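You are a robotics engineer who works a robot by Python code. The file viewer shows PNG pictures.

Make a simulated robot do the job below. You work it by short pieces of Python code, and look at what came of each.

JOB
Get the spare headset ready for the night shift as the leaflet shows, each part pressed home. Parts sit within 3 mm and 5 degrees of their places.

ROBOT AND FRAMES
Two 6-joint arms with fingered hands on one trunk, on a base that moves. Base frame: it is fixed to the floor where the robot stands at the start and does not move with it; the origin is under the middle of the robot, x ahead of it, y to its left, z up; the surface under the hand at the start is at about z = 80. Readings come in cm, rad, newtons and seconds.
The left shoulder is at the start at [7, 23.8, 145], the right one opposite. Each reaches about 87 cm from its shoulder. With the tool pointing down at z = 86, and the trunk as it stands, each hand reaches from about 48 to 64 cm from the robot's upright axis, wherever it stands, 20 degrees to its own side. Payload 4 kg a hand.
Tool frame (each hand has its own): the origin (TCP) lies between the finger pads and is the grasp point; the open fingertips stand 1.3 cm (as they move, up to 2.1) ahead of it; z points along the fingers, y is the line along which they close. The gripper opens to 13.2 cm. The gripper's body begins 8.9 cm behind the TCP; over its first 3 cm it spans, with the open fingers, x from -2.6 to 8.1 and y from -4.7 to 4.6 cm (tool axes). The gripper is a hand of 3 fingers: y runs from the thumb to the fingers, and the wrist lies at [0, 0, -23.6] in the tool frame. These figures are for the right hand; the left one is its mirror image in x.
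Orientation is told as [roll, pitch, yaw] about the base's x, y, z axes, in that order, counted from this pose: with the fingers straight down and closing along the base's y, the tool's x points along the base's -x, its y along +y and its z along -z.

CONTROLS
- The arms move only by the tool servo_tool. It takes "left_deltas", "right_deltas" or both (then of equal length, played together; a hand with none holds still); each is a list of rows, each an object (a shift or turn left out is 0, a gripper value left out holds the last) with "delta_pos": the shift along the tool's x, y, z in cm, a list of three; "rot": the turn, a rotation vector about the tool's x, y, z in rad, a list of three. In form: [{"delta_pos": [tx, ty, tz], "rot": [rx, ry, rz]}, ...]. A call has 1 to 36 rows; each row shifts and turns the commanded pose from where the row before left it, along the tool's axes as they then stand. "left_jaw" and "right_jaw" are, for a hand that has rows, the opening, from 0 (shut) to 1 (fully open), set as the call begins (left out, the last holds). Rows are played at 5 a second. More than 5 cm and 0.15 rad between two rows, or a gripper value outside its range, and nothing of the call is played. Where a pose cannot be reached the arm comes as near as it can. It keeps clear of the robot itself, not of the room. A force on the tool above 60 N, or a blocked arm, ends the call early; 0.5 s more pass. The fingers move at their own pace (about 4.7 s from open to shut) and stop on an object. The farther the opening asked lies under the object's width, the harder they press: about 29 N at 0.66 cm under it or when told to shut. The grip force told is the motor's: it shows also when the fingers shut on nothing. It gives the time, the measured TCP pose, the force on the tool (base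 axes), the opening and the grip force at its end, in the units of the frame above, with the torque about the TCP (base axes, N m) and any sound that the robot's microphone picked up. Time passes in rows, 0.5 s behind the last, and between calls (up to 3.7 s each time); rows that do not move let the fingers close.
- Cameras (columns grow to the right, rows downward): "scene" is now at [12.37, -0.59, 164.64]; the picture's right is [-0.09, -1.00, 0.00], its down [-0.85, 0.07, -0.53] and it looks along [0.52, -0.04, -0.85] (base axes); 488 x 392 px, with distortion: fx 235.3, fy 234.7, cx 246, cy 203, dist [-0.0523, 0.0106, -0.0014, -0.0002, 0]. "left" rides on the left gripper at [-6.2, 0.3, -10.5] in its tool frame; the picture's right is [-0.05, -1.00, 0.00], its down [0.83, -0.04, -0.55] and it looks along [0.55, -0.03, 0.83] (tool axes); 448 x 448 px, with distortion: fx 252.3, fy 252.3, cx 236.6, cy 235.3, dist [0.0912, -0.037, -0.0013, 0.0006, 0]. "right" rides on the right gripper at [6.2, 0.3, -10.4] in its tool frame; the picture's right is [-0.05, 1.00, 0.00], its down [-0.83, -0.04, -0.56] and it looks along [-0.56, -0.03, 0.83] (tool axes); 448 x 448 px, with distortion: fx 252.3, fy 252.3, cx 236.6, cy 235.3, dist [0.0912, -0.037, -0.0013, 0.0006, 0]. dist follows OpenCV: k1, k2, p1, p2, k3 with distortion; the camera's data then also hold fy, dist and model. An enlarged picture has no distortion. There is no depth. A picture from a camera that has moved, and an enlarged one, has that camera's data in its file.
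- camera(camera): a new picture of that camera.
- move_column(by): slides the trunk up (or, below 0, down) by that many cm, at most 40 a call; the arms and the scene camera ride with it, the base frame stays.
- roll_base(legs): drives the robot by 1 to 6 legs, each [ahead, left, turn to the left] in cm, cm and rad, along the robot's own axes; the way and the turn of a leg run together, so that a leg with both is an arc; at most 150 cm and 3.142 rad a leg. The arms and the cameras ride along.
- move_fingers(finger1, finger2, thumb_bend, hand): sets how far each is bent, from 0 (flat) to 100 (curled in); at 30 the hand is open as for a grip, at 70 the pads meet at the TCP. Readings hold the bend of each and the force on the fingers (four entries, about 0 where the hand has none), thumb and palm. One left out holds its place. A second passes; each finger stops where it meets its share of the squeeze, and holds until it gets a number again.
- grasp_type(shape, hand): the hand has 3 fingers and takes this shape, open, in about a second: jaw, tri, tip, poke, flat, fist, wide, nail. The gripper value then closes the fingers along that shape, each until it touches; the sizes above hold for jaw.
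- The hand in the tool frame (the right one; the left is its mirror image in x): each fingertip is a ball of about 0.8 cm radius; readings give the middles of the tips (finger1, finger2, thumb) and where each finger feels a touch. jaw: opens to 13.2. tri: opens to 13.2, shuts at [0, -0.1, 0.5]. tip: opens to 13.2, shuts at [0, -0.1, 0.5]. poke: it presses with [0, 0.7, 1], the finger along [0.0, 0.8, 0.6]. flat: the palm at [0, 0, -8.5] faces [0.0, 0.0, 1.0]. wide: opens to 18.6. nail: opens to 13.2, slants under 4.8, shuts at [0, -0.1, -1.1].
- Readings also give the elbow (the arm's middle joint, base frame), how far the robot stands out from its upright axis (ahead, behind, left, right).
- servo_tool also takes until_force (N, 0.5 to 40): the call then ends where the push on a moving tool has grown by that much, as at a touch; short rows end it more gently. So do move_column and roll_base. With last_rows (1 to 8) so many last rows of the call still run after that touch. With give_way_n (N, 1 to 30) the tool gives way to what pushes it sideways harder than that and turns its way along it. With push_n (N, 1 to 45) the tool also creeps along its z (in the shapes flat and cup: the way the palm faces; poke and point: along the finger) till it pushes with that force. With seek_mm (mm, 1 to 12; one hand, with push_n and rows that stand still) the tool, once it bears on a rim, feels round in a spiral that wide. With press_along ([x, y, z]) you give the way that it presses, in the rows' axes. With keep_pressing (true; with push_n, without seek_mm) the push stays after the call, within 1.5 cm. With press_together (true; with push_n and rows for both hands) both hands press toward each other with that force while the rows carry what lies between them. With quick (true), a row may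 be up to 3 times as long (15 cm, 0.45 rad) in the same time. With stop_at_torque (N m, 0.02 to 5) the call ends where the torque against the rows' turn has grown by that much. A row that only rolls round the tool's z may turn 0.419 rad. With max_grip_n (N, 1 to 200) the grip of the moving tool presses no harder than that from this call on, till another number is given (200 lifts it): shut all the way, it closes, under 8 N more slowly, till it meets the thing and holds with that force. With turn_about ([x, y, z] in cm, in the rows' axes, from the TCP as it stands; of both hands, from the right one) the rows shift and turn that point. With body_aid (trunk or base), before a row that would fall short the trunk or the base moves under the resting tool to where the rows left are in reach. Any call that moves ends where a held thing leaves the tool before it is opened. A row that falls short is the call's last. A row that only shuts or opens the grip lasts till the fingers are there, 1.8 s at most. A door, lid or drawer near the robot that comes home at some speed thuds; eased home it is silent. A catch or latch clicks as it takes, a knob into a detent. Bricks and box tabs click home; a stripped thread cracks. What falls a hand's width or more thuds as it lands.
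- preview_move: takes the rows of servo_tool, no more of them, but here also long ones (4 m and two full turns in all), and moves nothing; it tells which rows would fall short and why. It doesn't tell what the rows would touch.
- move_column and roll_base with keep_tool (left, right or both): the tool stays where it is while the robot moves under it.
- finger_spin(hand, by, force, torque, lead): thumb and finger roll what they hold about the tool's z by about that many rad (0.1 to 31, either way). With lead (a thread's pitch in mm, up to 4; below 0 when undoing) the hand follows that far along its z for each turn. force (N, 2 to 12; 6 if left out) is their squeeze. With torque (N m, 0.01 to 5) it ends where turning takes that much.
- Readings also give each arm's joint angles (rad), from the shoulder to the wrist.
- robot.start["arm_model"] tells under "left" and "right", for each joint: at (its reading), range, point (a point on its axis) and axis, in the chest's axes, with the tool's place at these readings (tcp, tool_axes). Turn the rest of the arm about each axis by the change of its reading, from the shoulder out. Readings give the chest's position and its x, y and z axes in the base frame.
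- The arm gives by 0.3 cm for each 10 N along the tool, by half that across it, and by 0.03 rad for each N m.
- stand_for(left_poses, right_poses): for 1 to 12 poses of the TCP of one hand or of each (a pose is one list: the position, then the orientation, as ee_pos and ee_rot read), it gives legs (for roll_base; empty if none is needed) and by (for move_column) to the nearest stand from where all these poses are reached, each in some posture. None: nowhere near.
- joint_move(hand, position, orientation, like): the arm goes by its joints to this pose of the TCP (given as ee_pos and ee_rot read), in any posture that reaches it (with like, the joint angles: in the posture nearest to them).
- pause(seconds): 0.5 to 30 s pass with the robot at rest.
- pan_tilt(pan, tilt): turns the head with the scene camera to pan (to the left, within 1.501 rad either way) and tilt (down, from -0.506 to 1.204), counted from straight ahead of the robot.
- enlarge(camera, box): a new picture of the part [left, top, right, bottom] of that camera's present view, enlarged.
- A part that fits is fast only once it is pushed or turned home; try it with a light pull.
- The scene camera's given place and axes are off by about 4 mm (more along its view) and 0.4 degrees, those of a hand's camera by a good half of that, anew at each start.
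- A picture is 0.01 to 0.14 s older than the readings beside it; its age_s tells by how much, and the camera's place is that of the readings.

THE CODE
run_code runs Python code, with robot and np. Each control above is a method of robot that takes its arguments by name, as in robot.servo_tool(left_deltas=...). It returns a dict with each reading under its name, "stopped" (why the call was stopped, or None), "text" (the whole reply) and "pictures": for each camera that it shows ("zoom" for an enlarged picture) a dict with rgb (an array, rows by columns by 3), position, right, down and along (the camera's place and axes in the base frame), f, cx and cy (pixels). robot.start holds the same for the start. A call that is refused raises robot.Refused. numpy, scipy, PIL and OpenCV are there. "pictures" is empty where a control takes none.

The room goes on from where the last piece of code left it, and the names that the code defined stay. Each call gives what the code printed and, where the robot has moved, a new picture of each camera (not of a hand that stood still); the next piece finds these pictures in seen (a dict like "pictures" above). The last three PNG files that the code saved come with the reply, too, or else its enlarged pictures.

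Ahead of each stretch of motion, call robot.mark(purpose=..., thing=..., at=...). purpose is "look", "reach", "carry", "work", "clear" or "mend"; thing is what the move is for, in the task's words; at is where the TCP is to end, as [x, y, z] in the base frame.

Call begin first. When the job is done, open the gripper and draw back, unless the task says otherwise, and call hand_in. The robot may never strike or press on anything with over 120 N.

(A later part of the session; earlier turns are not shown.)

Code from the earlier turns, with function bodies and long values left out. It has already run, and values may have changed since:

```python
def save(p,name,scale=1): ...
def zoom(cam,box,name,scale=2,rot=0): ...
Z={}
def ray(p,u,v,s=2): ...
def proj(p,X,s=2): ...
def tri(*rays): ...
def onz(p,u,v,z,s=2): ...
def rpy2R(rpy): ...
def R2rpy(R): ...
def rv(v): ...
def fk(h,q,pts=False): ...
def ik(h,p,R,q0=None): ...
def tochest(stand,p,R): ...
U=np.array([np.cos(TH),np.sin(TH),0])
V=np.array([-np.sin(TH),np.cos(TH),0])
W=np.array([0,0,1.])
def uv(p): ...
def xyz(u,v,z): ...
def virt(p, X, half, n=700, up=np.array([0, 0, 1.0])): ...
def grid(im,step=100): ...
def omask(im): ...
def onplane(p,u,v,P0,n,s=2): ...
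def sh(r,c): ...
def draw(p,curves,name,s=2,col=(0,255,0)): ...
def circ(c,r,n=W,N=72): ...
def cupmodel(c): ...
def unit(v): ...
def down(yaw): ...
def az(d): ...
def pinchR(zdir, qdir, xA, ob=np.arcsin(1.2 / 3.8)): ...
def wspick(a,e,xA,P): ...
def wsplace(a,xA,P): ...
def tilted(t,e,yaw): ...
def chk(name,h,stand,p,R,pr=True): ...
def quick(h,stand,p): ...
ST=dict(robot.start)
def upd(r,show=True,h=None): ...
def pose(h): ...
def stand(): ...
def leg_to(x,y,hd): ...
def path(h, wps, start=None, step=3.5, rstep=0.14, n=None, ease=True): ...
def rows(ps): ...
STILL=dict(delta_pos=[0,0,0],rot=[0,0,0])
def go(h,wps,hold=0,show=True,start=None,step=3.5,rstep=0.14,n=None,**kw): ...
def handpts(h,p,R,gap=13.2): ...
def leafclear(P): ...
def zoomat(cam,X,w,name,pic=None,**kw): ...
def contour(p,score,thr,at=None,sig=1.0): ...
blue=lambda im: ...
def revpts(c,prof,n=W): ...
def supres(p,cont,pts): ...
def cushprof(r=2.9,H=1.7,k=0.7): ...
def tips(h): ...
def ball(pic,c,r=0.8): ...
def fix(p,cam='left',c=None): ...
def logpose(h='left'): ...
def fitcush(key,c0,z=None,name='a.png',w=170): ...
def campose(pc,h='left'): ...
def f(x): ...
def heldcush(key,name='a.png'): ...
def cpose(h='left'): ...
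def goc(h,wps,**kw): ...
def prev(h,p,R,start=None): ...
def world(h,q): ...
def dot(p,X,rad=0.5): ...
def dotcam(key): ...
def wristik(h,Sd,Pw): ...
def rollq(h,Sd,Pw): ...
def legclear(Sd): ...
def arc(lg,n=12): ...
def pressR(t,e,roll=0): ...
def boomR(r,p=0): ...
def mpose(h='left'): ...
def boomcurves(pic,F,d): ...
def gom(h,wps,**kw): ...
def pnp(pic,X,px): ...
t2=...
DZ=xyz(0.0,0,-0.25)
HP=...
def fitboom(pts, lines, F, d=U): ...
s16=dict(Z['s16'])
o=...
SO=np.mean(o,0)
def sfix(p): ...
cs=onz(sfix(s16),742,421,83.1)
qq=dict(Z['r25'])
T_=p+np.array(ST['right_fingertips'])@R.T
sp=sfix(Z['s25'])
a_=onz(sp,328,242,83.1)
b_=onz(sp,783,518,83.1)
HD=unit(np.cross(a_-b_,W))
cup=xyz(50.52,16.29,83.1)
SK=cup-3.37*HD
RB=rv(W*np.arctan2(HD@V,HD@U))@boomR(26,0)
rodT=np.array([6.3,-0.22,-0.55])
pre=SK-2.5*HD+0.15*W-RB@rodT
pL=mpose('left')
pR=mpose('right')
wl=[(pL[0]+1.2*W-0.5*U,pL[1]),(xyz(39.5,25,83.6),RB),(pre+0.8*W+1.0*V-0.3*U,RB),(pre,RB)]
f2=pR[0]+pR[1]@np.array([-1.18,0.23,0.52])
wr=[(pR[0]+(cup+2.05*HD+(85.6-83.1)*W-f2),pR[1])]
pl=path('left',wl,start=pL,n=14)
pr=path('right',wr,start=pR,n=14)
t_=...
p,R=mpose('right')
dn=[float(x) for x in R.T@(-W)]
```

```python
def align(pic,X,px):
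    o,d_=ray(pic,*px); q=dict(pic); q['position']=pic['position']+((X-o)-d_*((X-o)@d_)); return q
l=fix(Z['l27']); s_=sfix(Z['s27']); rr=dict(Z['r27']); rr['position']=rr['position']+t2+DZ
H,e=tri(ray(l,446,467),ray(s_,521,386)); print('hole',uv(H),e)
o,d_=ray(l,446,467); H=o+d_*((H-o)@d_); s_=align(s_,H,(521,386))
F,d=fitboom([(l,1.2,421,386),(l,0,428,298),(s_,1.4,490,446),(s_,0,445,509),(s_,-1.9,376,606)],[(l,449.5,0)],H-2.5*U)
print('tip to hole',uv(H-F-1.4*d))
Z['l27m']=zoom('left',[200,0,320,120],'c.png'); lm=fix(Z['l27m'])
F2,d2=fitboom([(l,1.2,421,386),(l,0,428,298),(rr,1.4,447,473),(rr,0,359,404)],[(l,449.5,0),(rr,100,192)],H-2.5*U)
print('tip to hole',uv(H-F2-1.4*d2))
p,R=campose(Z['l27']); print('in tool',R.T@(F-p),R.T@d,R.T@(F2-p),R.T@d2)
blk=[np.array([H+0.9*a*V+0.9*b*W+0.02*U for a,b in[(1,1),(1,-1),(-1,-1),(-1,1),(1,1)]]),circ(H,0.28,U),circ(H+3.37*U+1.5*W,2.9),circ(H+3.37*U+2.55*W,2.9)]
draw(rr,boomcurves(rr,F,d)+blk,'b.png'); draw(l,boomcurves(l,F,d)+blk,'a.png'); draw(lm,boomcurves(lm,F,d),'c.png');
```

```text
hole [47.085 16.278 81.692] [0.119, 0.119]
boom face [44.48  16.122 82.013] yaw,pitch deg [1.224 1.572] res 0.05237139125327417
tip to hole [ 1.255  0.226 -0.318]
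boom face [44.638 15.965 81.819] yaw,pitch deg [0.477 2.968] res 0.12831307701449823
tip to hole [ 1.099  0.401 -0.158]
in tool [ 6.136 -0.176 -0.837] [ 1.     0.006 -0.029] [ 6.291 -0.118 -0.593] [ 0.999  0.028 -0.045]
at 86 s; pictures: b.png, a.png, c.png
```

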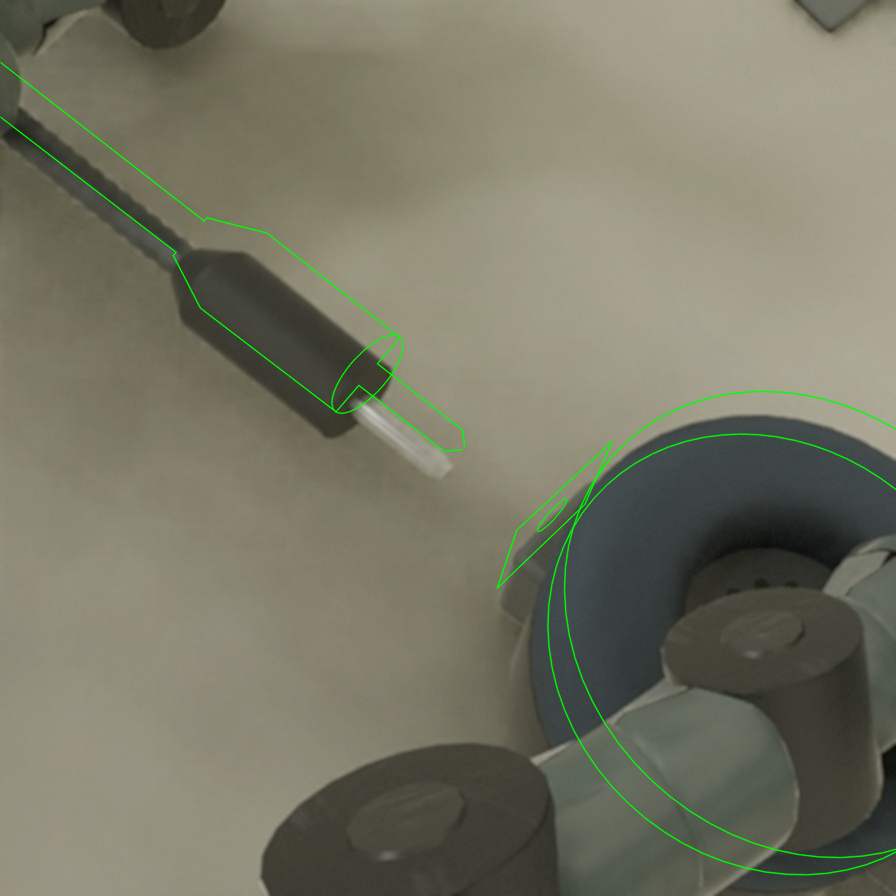

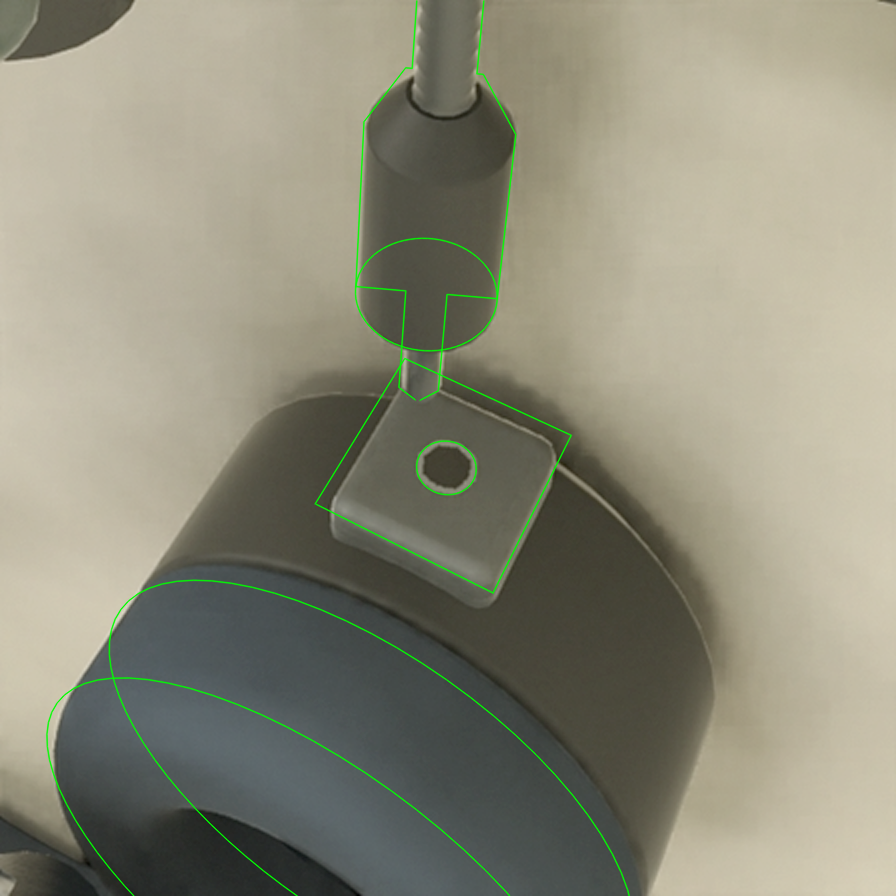

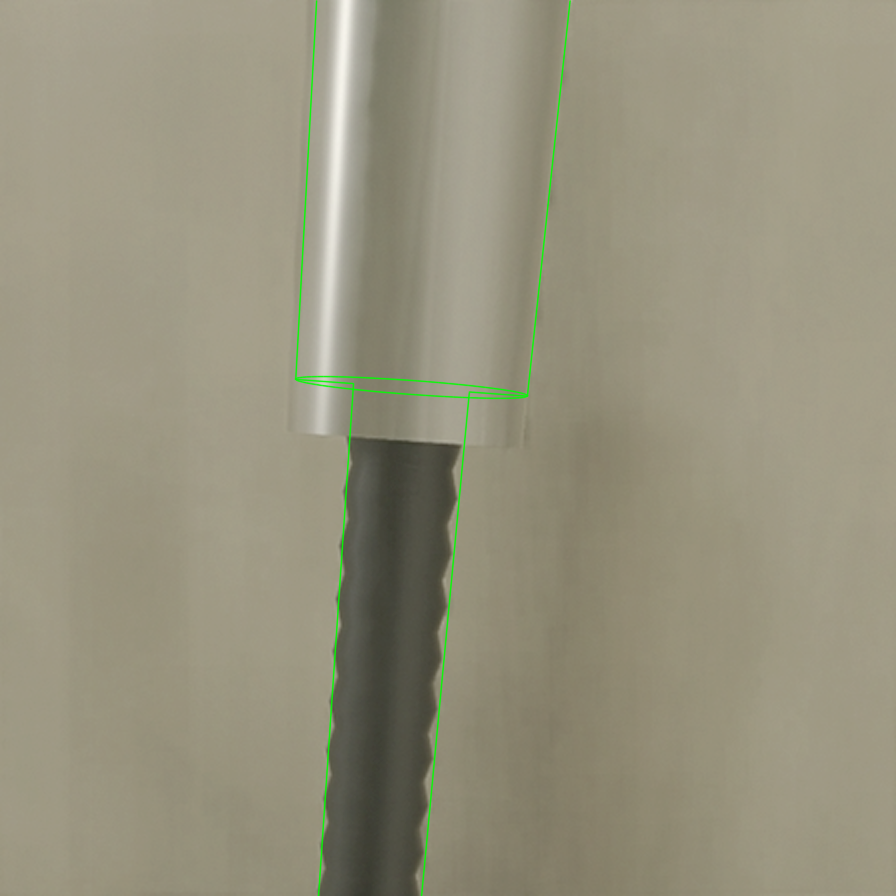

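```python
o,d_=ray(l,446,467); H=H+0.4*d_; s_=align(s_,H,(521,386))
F,d=fitboom([(l,1.2,421,386),(l,0,428,298),(lm,-12.2,407,437),(s_,1.4,490,446),(s_,0,445,509),(s_,-1.9,376,606)],[(l,449.5,0)],H-2.5*U)
e=H-F-1.4*d; print('hole',uv(H),'tip to hole',uv(e)); p,R=campose(Z['l27']); FT=R.T@(F-p); dT=R.T@d; print(FT,dT)
p,R=mpose('left'); mv=R.T@(e-0.3*HD)
robot.mark(purpose="work",thing="microphone boom",at=list(map(float,p+e+1.4*HD)))
r=upd(robot.servo_tool(left_deltas=[dict(delta_pos=list(map(float,mv/3)))]*3,max_grip_n=18))
Z['l28']=zoomat('left',H,90,'a.png')
Z['r28']=zoomat('right',H-1*U,110,'b.png')
Z['s28']=zoomat('scene',H,40,'c.png')
```

```text
boom face [44.752 16.04  81.841] yaw,pitch deg [0.983 1.12 ] res 0.07800502740709647
hole [47.466 16.301 81.524] tip to hole [ 1.314  0.237 -0.345]
[ 6.407 -0.174 -0.646] [ 1.     0.006 -0.02 ]
time_s: 87.4
left_ee_pos: [42.27, 1.14, 80.82]
left_ee_rot: [0.453, 0.0, 2.798]
left_wrist_force: [-0.7, 0.1, 0.1]
left_moment: [-0.01, -0.02, 0.02]
left_finger_gap: 0.0
left_grip_force: 18.4
left_bend: [75.0, 75.0, 87.0]
left_finger forces: [8.3, 8.2, 0.0, 0.0, 16.2, 0.1]
left_fingertips: [[-1.23, 0.52, -1.05], [1.23, 0.59, -1.1], [-0.02, -0.87, -1.14]]
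left_touch: [[-1.23, 0.04, -0.52], [1.14, 0.07, -0.51], [-0.03, -0.31, -0.51]]
left_joint angles: [0.113, -0.117, 0.0, 1.175, 0.297, -1.482, -2.04]
right_ee_pos: [54.18, -2.86, 85.95]
right_ee_rot: [0.762, 0.77, -0.738]
right_wrist_force: [-4.5, -0.3, 17.3]
right_still pressing with: 18
right_moment: [0.05, -0.08, 0.03]
right_finger_gap: 0.0
right_grip_force: 3.5
right_bend: [72.0, 72.0, 71.0]
right_finger forces: [0.0, 18.5, 0.0, 0.1, 0.0, 0.1]
right_fingertips: [[1.26, 0.19, 0.39], [-1.22, 0.36, 0.36], [0.06, -0.46, 0.31]]
right_touch: [-, [-1.49, 0.08, 1.24], -]
right_joint angles: [0.325, -0.136, 0.0, 0.742, 1.038, -1.07, -0.923]
left joints allow a turn about the tool's z of: [0.873, -5.061]
robot x, y, heading: [5.01, -11.58, 0.095]
stopped: None
at 87 s; pictures: scene, left, a.png, b.png, c.png
```

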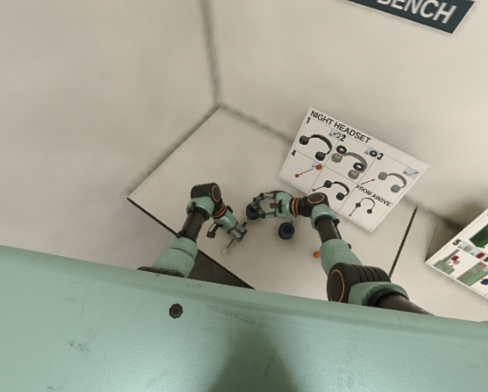

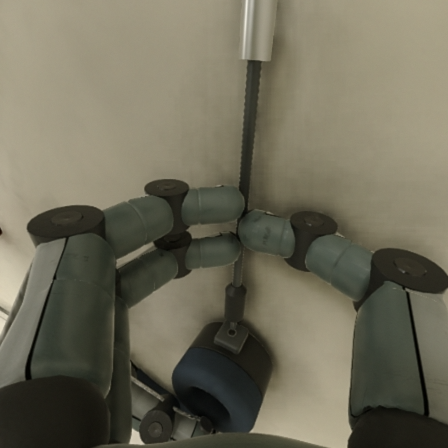

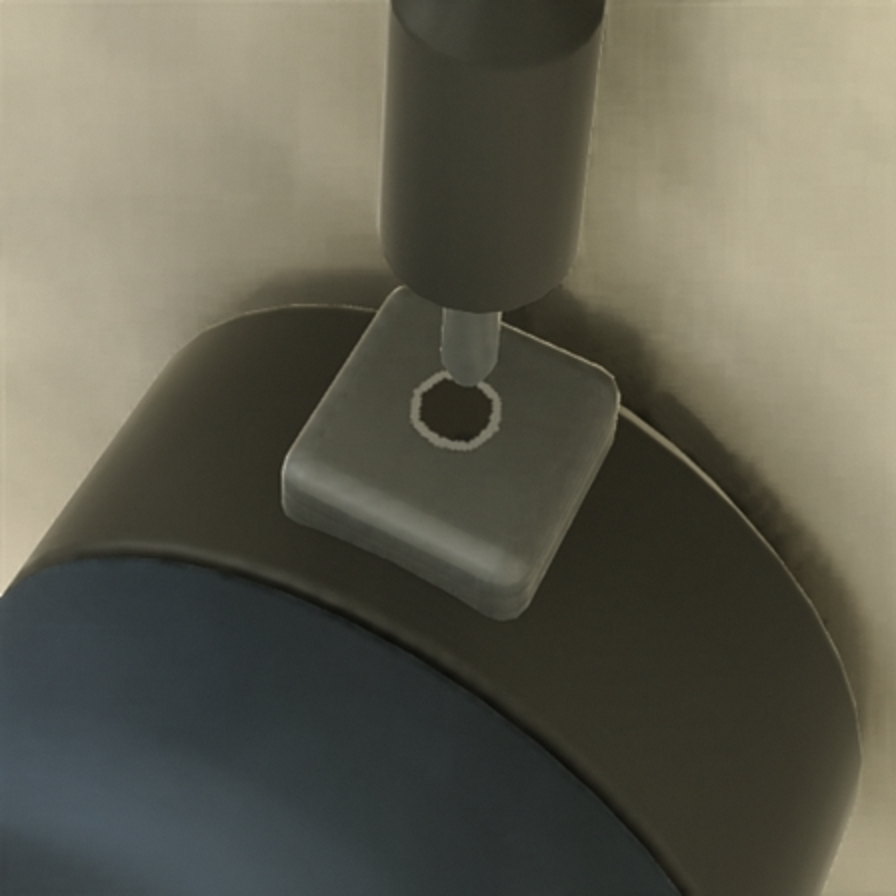

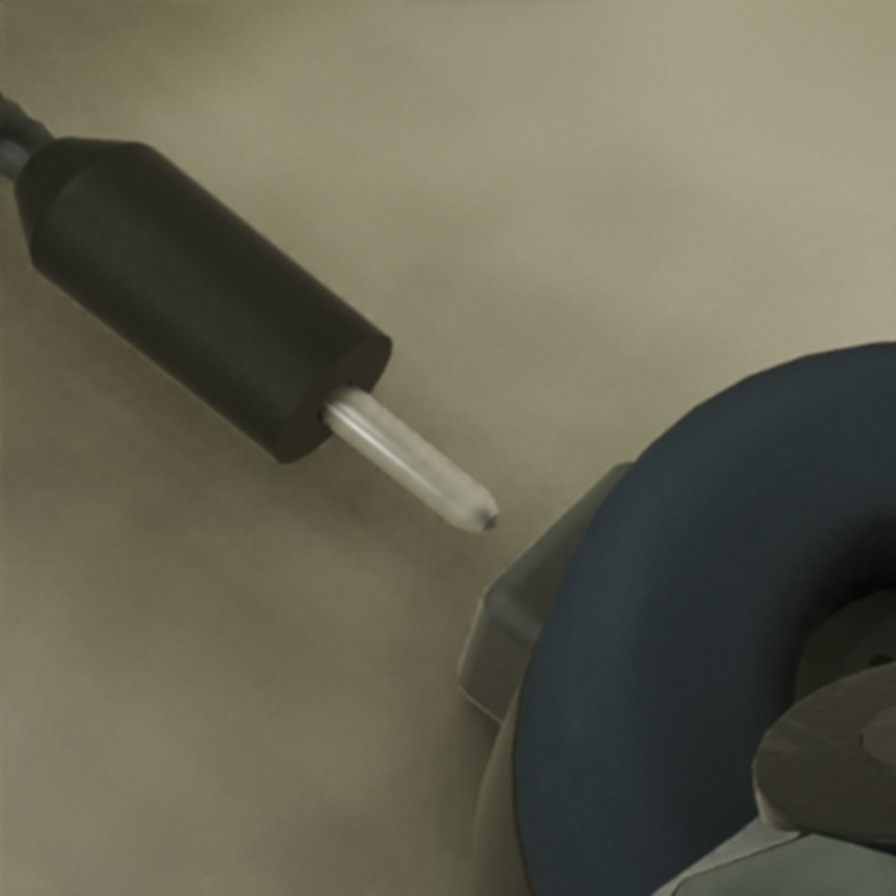

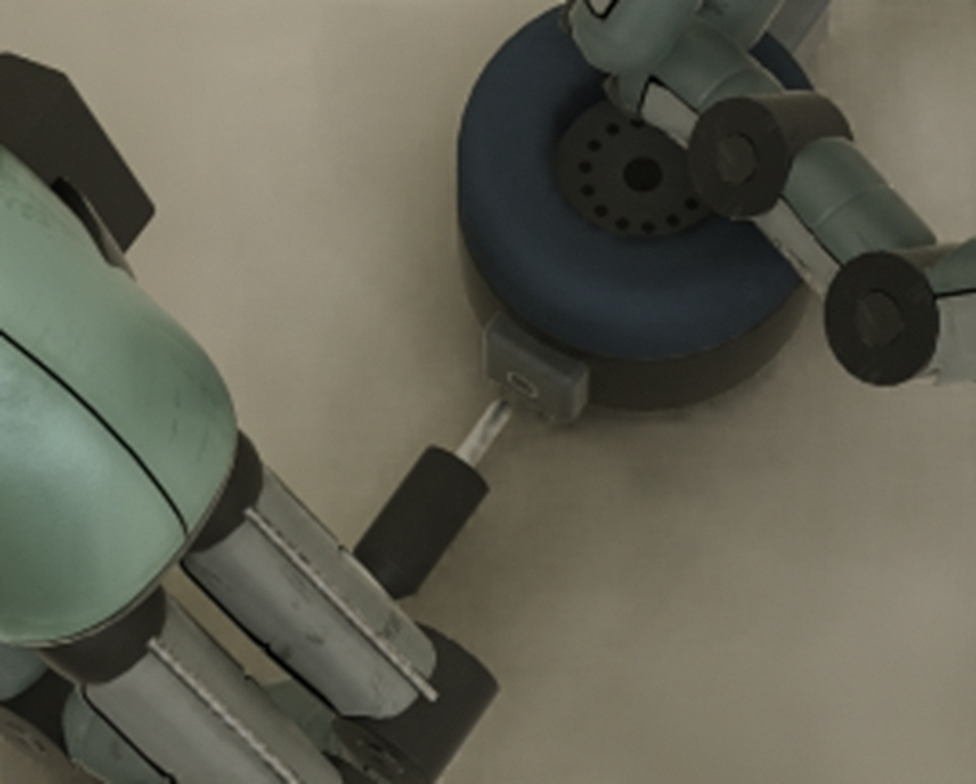

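```python
l=align(fix(Z['l28']),H,(456,410)); s_=align(sfix(Z['s28']),H,(521,383))
F,d=fitboom([(l,1.4,468,373),(l,0,481,232),(s_,1.4,505,402),(s_,0,458,469)],[(l,498,0),(s_,386,573)],H-1.8*U)
e=H-F-1.4*d; print('tip to hole',uv(e))
X,_=tri(ray(l,468,373),ray(s_,505,402)); e=(e+H-X)/2; print(uv(H-X))
lat=e-HD*(e@HD); p,R=mpose('left'); p_before=p.copy()
assert np.linalg.norm(lat)<0.2
fw=R.T@HD
rs=[dict(delta_pos=list(map(float,R.T@lat+0.1*fw)))]+[dict(delta_pos=list(map(float,0.13*fw)))]*9
r=upd(robot.servo_tool(left_deltas=rs,until_force=4))
print(uv(mpose('left')[0]-p_before))
Z['l29']=zoomat('left',H,110,'a.png')
Z['r29']=zoomat('right',H-1*U,110,'b.png')
Z['s29']=zoomat('scene',H,40,'c.png')
```

```text
boom face [45.717 16.31  81.457] yaw,pitch deg [1.388 0.818] res 0.0394194623708799
tip to hole [ 0.35  -0.044  0.046]
[ 0.393 -0.04   0.026]
time_s: 90.6
left_ee_pos: [43.74, 0.57, 80.65]
left_ee_rot: [0.452, 0.001, 2.802]
left_wrist_force: [0.5, 0.0, 0.9]
left_moment: [0.01, -0.06, 0.01]
left_finger_gap: 0.0
left_grip_force: 17.6
left_bend: [75.0, 75.0, 88.0]
left_finger forces: [8.8, 9.8, 0.0, 0.1, 18.5, 0.0]
left_fingertips: [[-1.29, 0.61, -1.04], [1.23, 0.59, -1.1], [-0.02, -0.87, -1.14]]
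left_touch: [[-1.24, 0.1, -0.44], [1.0, 0.06, -0.53], [-0.03, -0.37, -0.46]]
left_joint angles: [0.164, -0.126, 0.0, 1.103, 0.291, -1.457, -2.037]
right_ee_pos: [54.22, -2.94, 85.87]
right_ee_rot: [0.764, 0.769, -0.735]
right_wrist_force: [-4.1, 0.2, 18.0]
right_still pressing with: 18
right_moment: [0.08, -0.16, 0.03]
right_finger_gap: 0.0
right_grip_force: 2.8
right_bend: [72.0, 72.0, 71.0]
right_finger forces: [0.0, 18.6, 0.0, 0.0, 0.0, 0.1]
right_fingertips: [[1.26, 0.19, 0.39], [-1.2, 0.51, 0.44], [0.06, -0.46, 0.31]]
right_touch: [-, [-1.59, 0.29, 1.27], -]
right_joint angles: [0.328, -0.134, 0.0, 0.735, 1.044, -1.066, -0.93]
left joints allow a turn about the tool's z of: [0.873, -5.061]
robot x, y, heading: [5.01, -11.58, 0.095]
stopped: None
[ 1.557 -0.023 -0.244]
at 91 s; pictures: scene, left, a.png, b.png, c.png
```

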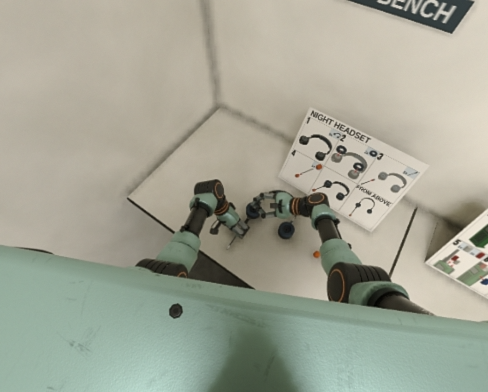

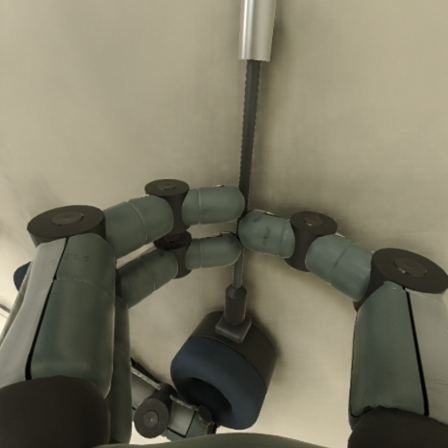

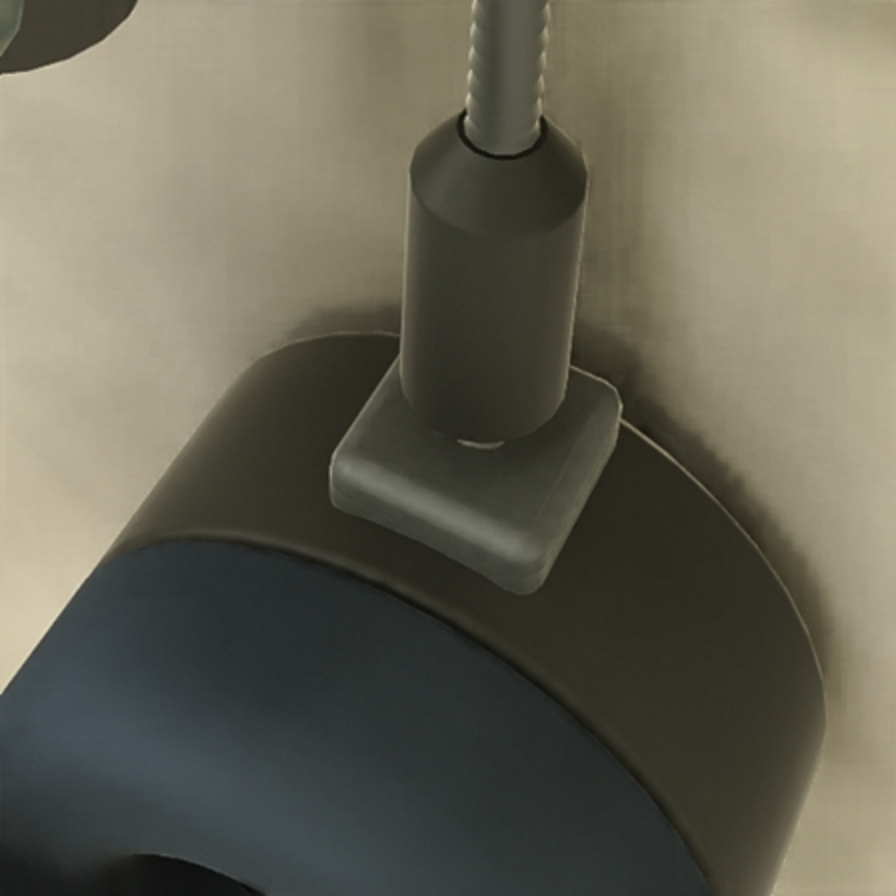

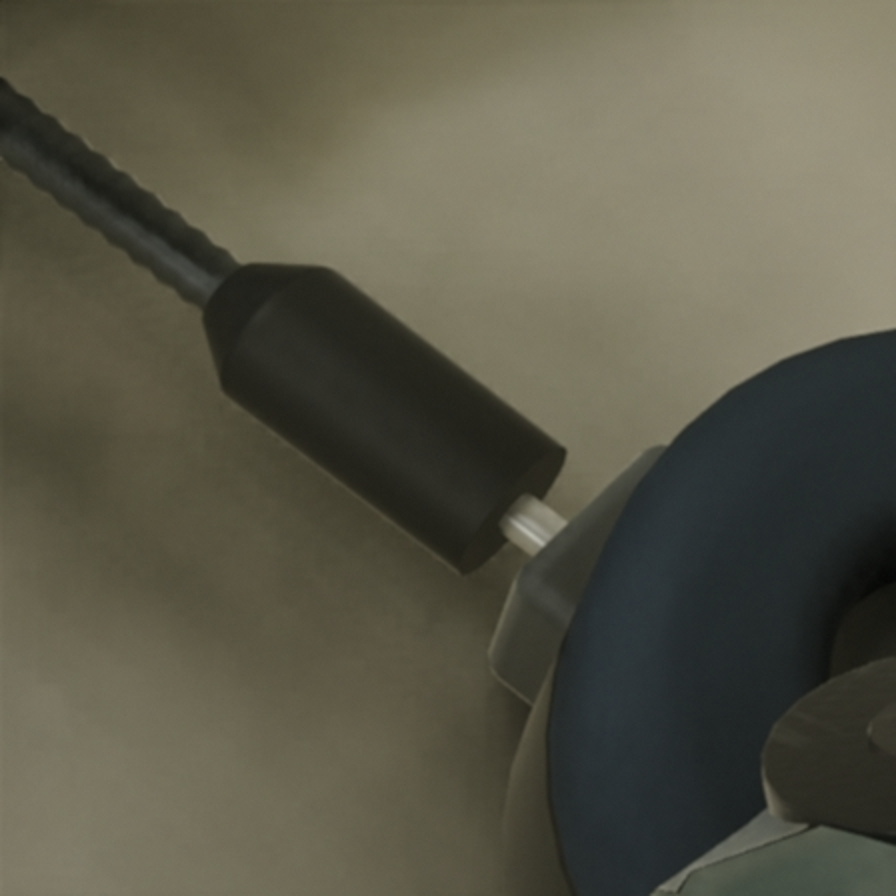

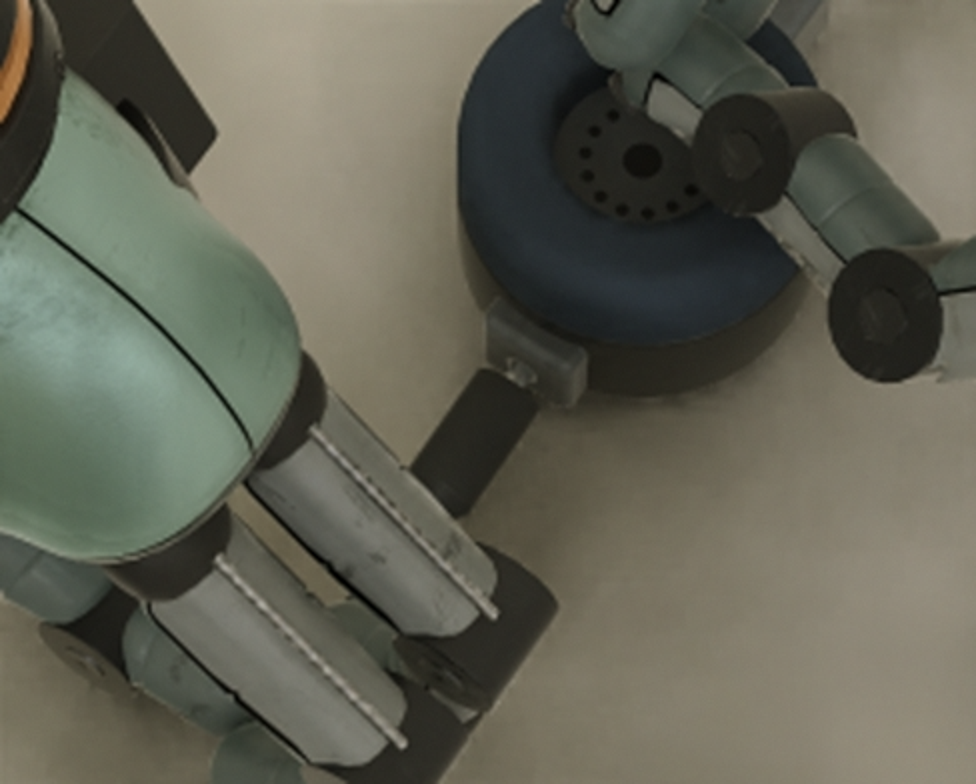

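```python
rs=[dict(delta_pos=list(map(float,0.14*fw+R.T@(0.03*V+0.02*W))))]*3+[dict(delta_pos=list(map(float,0.14*fw)))]*7
r=upd(robot.servo_tool(left_deltas=rs,until_force=13))
print(uv(mpose('left')[0]-p_before))
Z['l30']=zoomat('left',H,110,'a.png')
Z['r30']=zoomat('right',H-1*U,110,'b.png')
Z['s30']=zoomat('scene',H,40,'c.png')
```

```text
time_s: 93.2
left_ee_pos: [44.7, 0.13, 80.79]
left_ee_rot: [0.454, -0.003, 2.801]
left_wrist_force: [-5.6, 3.3, 4.6]
left_moment: [0.0, -0.03, 0.07]
left_finger_gap: 0.0
left_grip_force: 18.1
left_bend: [75.0, 75.0, 88.0]
left_finger forces: [10.9, 11.1, 0.1, 0.0, 23.9, 0.1]
left_fingertips: [[-1.29, 0.61, -1.04], [1.23, 0.59, -1.1], [-0.02, -0.87, -1.14]]
left_touch: [[-1.34, 0.12, -0.4], [1.05, 0.01, -0.57], [0.02, -0.28, -0.57]]
left_joint angles: [0.204, -0.133, 0.0, 1.051, 0.288, -1.449, -2.03]
right_ee_pos: [54.4, -2.94, 85.83]
right_ee_rot: [0.772, 0.763, -0.736]
right_wrist_force: [-1.0, -3.8, 18.5]
right_still pressing with: 18
right_moment: [0.08, -0.31, -0.08]
right_finger_gap: 0.0
right_grip_force: 3.1
right_bend: [72.0, 69.0, 71.0]
right_finger forces: [0.0, 18.4, 0.0, 0.0, 0.0, 0.1]
right_fingertips: [[1.27, 0.23, 0.43], [-1.11, 0.9, 0.69], [0.07, -0.6, 0.29]]
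right_touch: [-, [-1.65, 0.77, 1.57], -]
right_joint angles: [0.337, -0.133, 0.0, 0.716, 1.052, -1.054, -0.948]
left joints allow a turn about the tool's z of: [0.873, -4.887]
robot x, y, heading: [5.01, -11.59, 0.095]
heard: snap
stopped: None
[ 2.647 -0.106 -0.1  ]
at 93 s; pictures: scene, left, a.png, b.png, c.png
```

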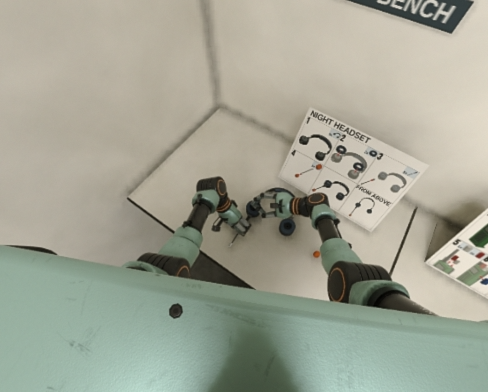

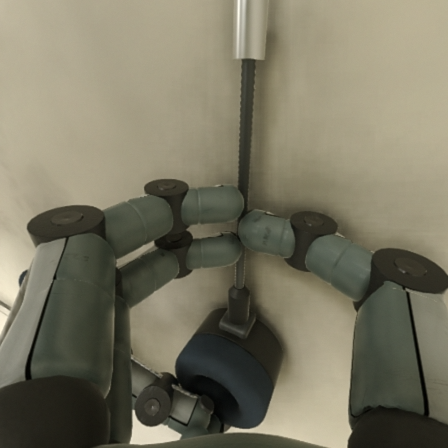

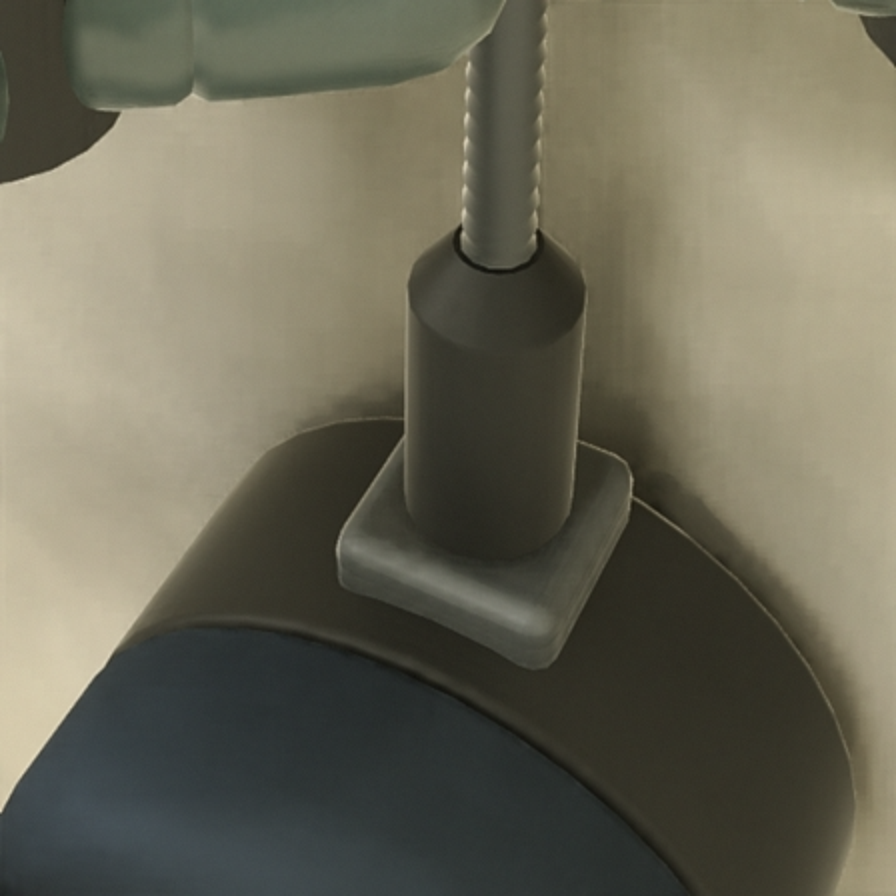

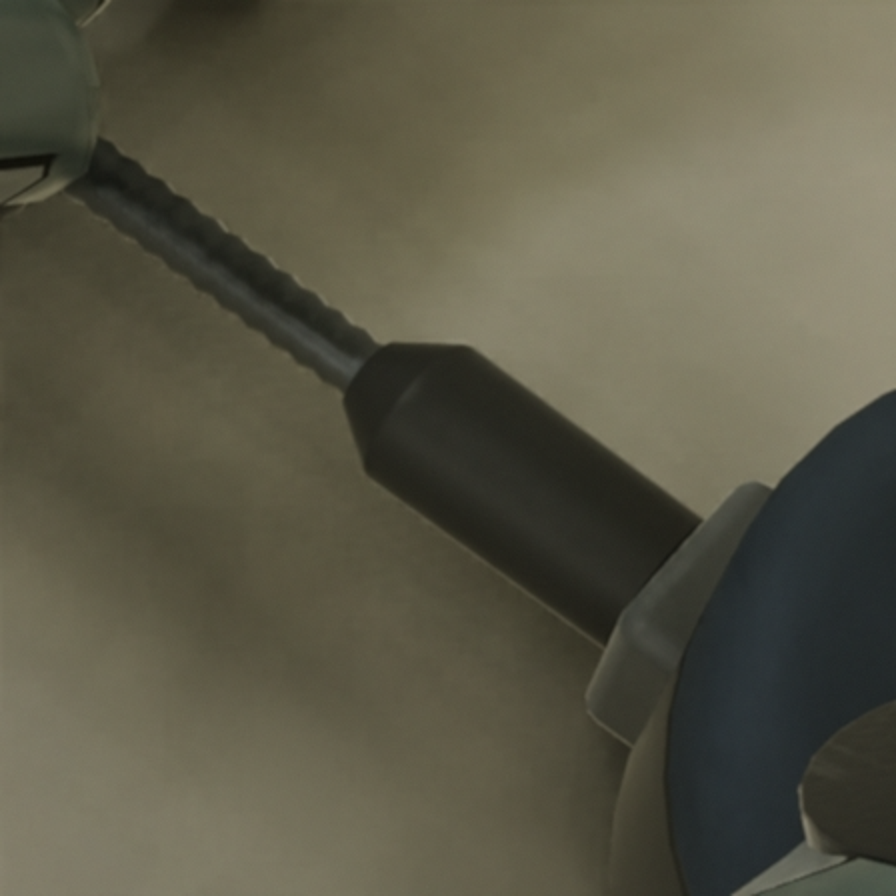

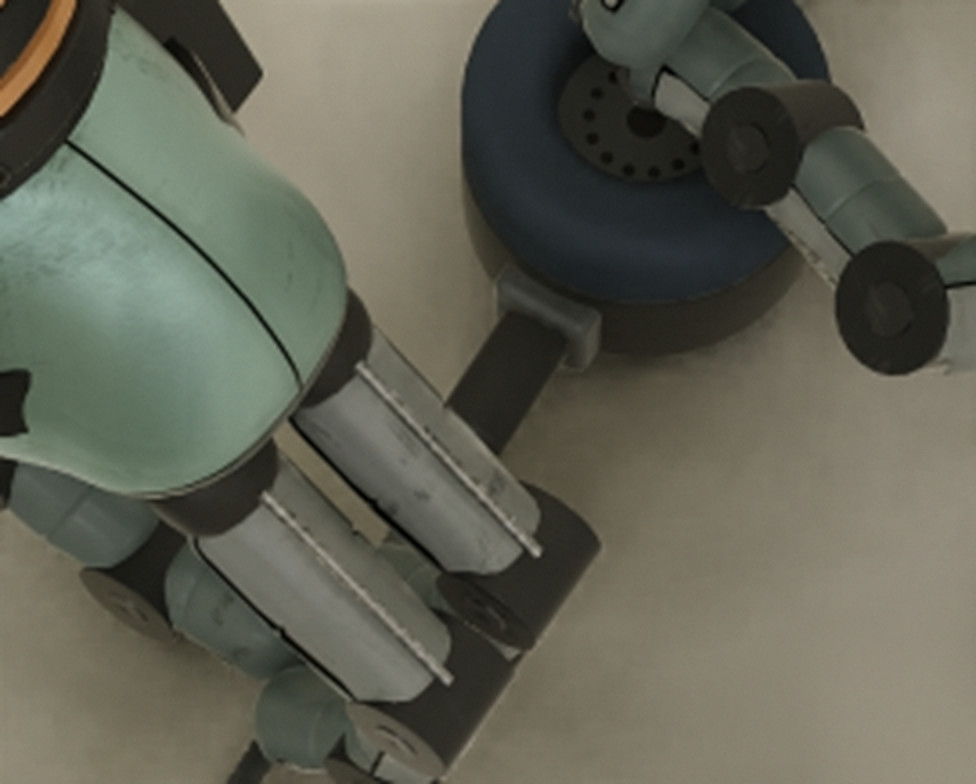

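```python
rs=[dict(delta_pos=list(map(float,-0.1*fw+R.T@(0.02*W))))]*4+[STILL]*2
r=upd(robot.servo_tool(left_deltas=rs,until_force=10))
Z['l31']=zoomat('left',H,110,'a.png')
Z['r31']=zoomat('right',H-1*U,110,'b.png')
Z['s31']=zoomat('scene',xyz(48,4,83),110,'c.png')
```

```text
time_s: 94.5
left_ee_pos: [44.64, 0.19, 80.91]
left_ee_rot: [0.453, 0.0, 2.803]
left_wrist_force: [-1.4, 1.8, 3.5]
left_mean force: [-1.33, 1.69, 2.75]
left_moment: [-0.02, -0.01, 0.1]
left_finger_gap: 0.0
left_grip_force: 18.2
left_bend: [75.0, 75.0, 87.0]
left_finger forces: [10.0, 10.6, 0.1, 0.0, 25.9, 0.1]
left_fingertips: [[-1.29, 0.61, -1.04], [1.26, 0.52, -0.98], [0.07, -0.9, -1.09]]
left_touch: [[-1.38, 0.11, -0.4], [1.06, 0.01, -0.54], [0.01, -0.24, -0.49]]
left_joint angles: [0.195, -0.133, 0.0, 1.066, 0.288, -1.45, -2.03]
right_ee_pos: [54.41, -2.94, 85.83]
right_ee_rot: [0.77, 0.765, -0.735]
right_wrist_force: [-0.6, -2.4, 17.9]
right_mean force: [-1.09, -3.33, 18.41]
right_still pressing with: 18
right_moment: [0.05, -0.28, -0.02]
right_finger_gap: 0.0
right_grip_force: 2.8
right_bend: [72.0, 69.0, 71.0]
right_finger forces: [0.1, 17.8, 0.0, 0.0, 0.1, 0.0]
right_fingertips: [[1.27, 0.23, 0.43], [-1.11, 0.9, 0.69], [-0.01, -0.58, 0.2]]
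right_touch: [-, [-1.56, 0.81, 1.62], -]
right_joint angles: [0.332, -0.133, 0.0, 0.724, 1.051, -1.058, -0.942]
left joints allow a turn about the tool's z of: [0.873, -4.887]
robot x, y, heading: [5.01, -11.58, 0.095]
stopped: None
at 95 s; pictures: scene, a.png, b.png, c.png
```

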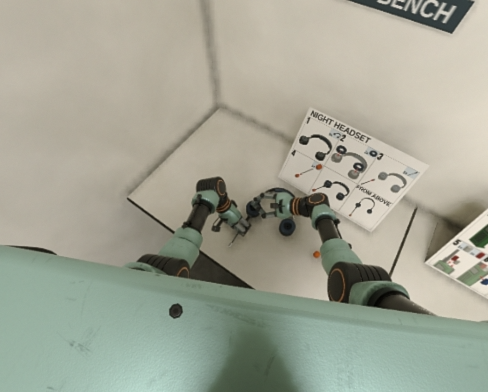

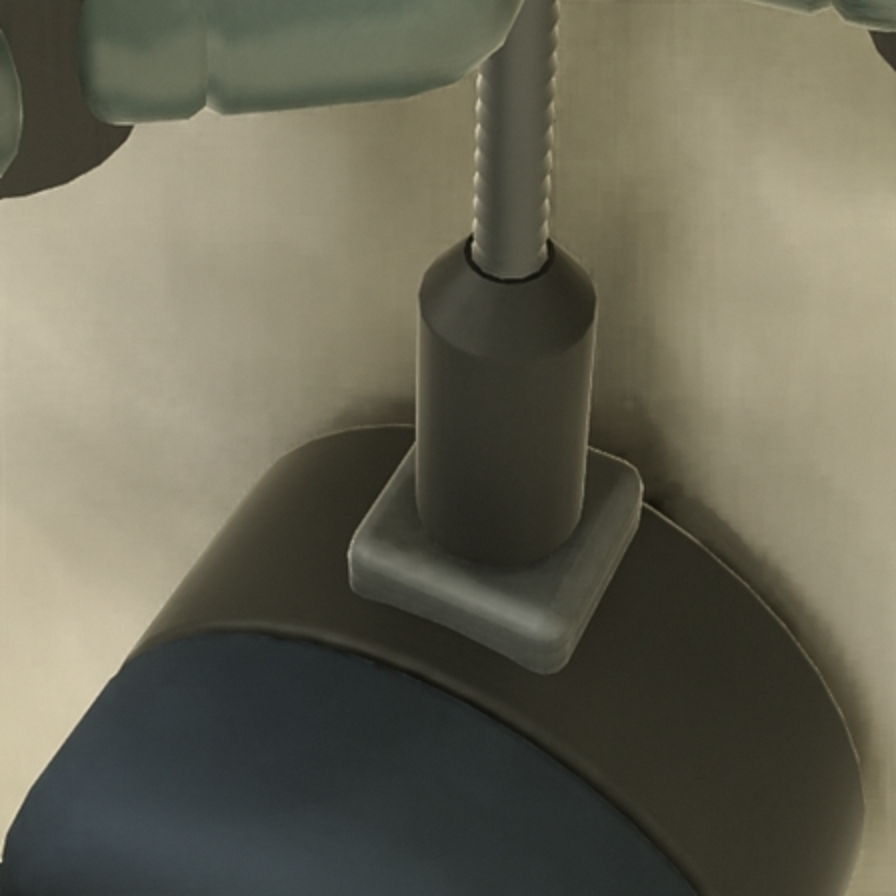

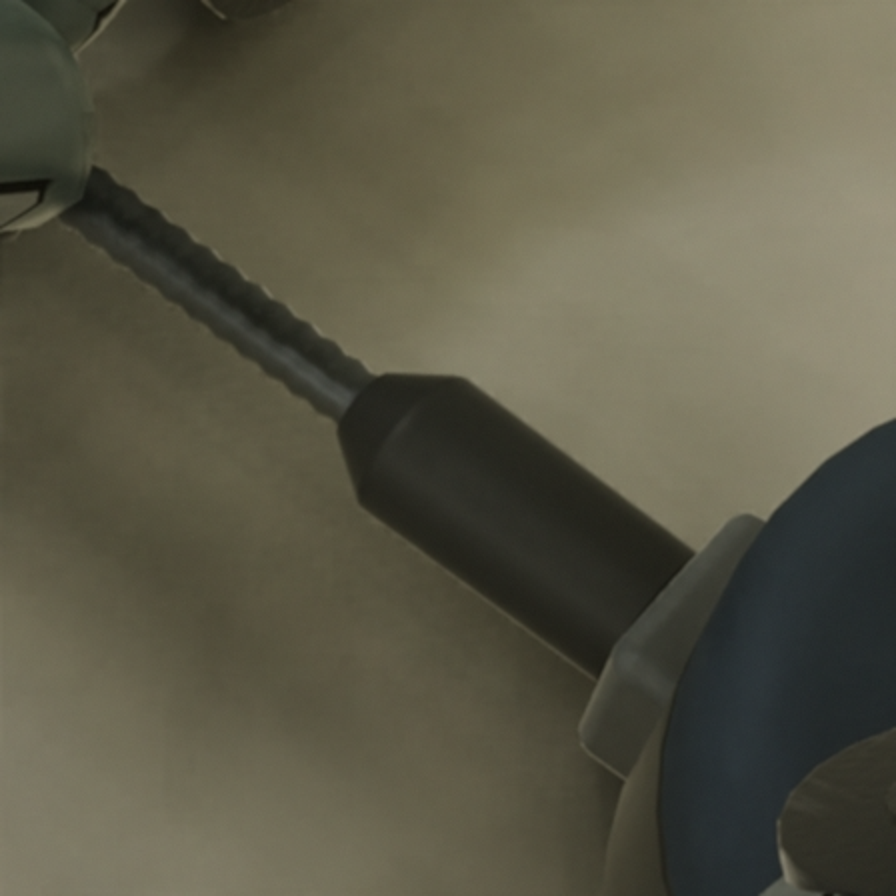

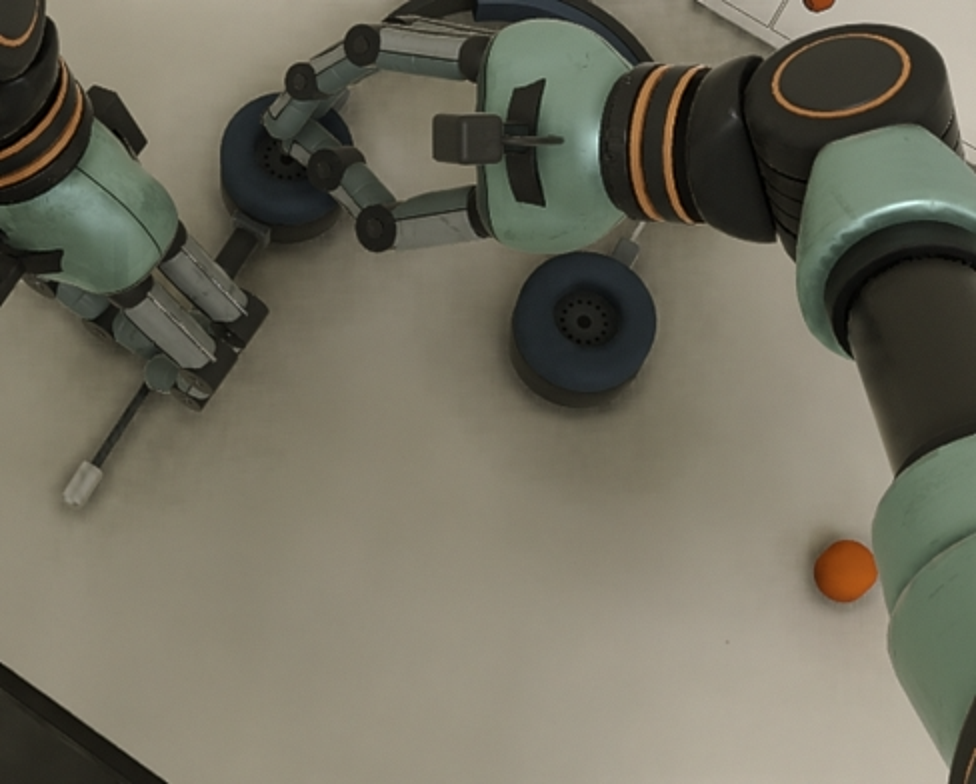

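```python
rs=[dict(delta_pos=list(map(float,-0.1*fw+R.T@(0.03*W))))]*3+[STILL]*2
r=upd(robot.servo_tool(left_deltas=rs,until_force=6),h='left'); print(uv(np.array(ST['left_mean force'])))
Z['l32']=zoomat('left',H,110,'a.png')
Z['r32']=zoomat('right',H-1*U,110,'b.png')
```

```text
time_s: 95.7
left_ee_pos: [44.64, 0.23, 80.94]
left_ee_rot: [0.452, 0.004, 2.803]
left_wrist_force: [5.2, -1.1, -1.1]
left_mean force: [4.64, -1.06, -0.51]
left_moment: [-0.05, 0.04, 0.06]
left_finger_gap: 0.0
left_grip_force: 18.1
left_bend: [75.0, 75.0, 87.0]
left_finger forces: [9.5, 9.9, 0.1, 0.1, 27.0, 0.0]
left_fingertips: [[-1.29, 0.61, -1.04], [1.26, 0.52, -0.98], [0.07, -0.9, -1.09]]
left_touch: [[-1.53, 0.11, -0.37], [0.95, -0.05, -0.52], [0.12, -0.31, -0.5]]
left_joint angles: [0.188, -0.131, 0.0, 1.077, 0.29, -1.454, -2.032]
left joints allow a turn about the tool's z of: [0.873, -4.887]
robot x, y, heading: [5.01, -11.59, 0.095]
stopped: None
[ 4.718  0.624 -0.51 ]
at 96 s; pictures: scene, a.png, b.png
```

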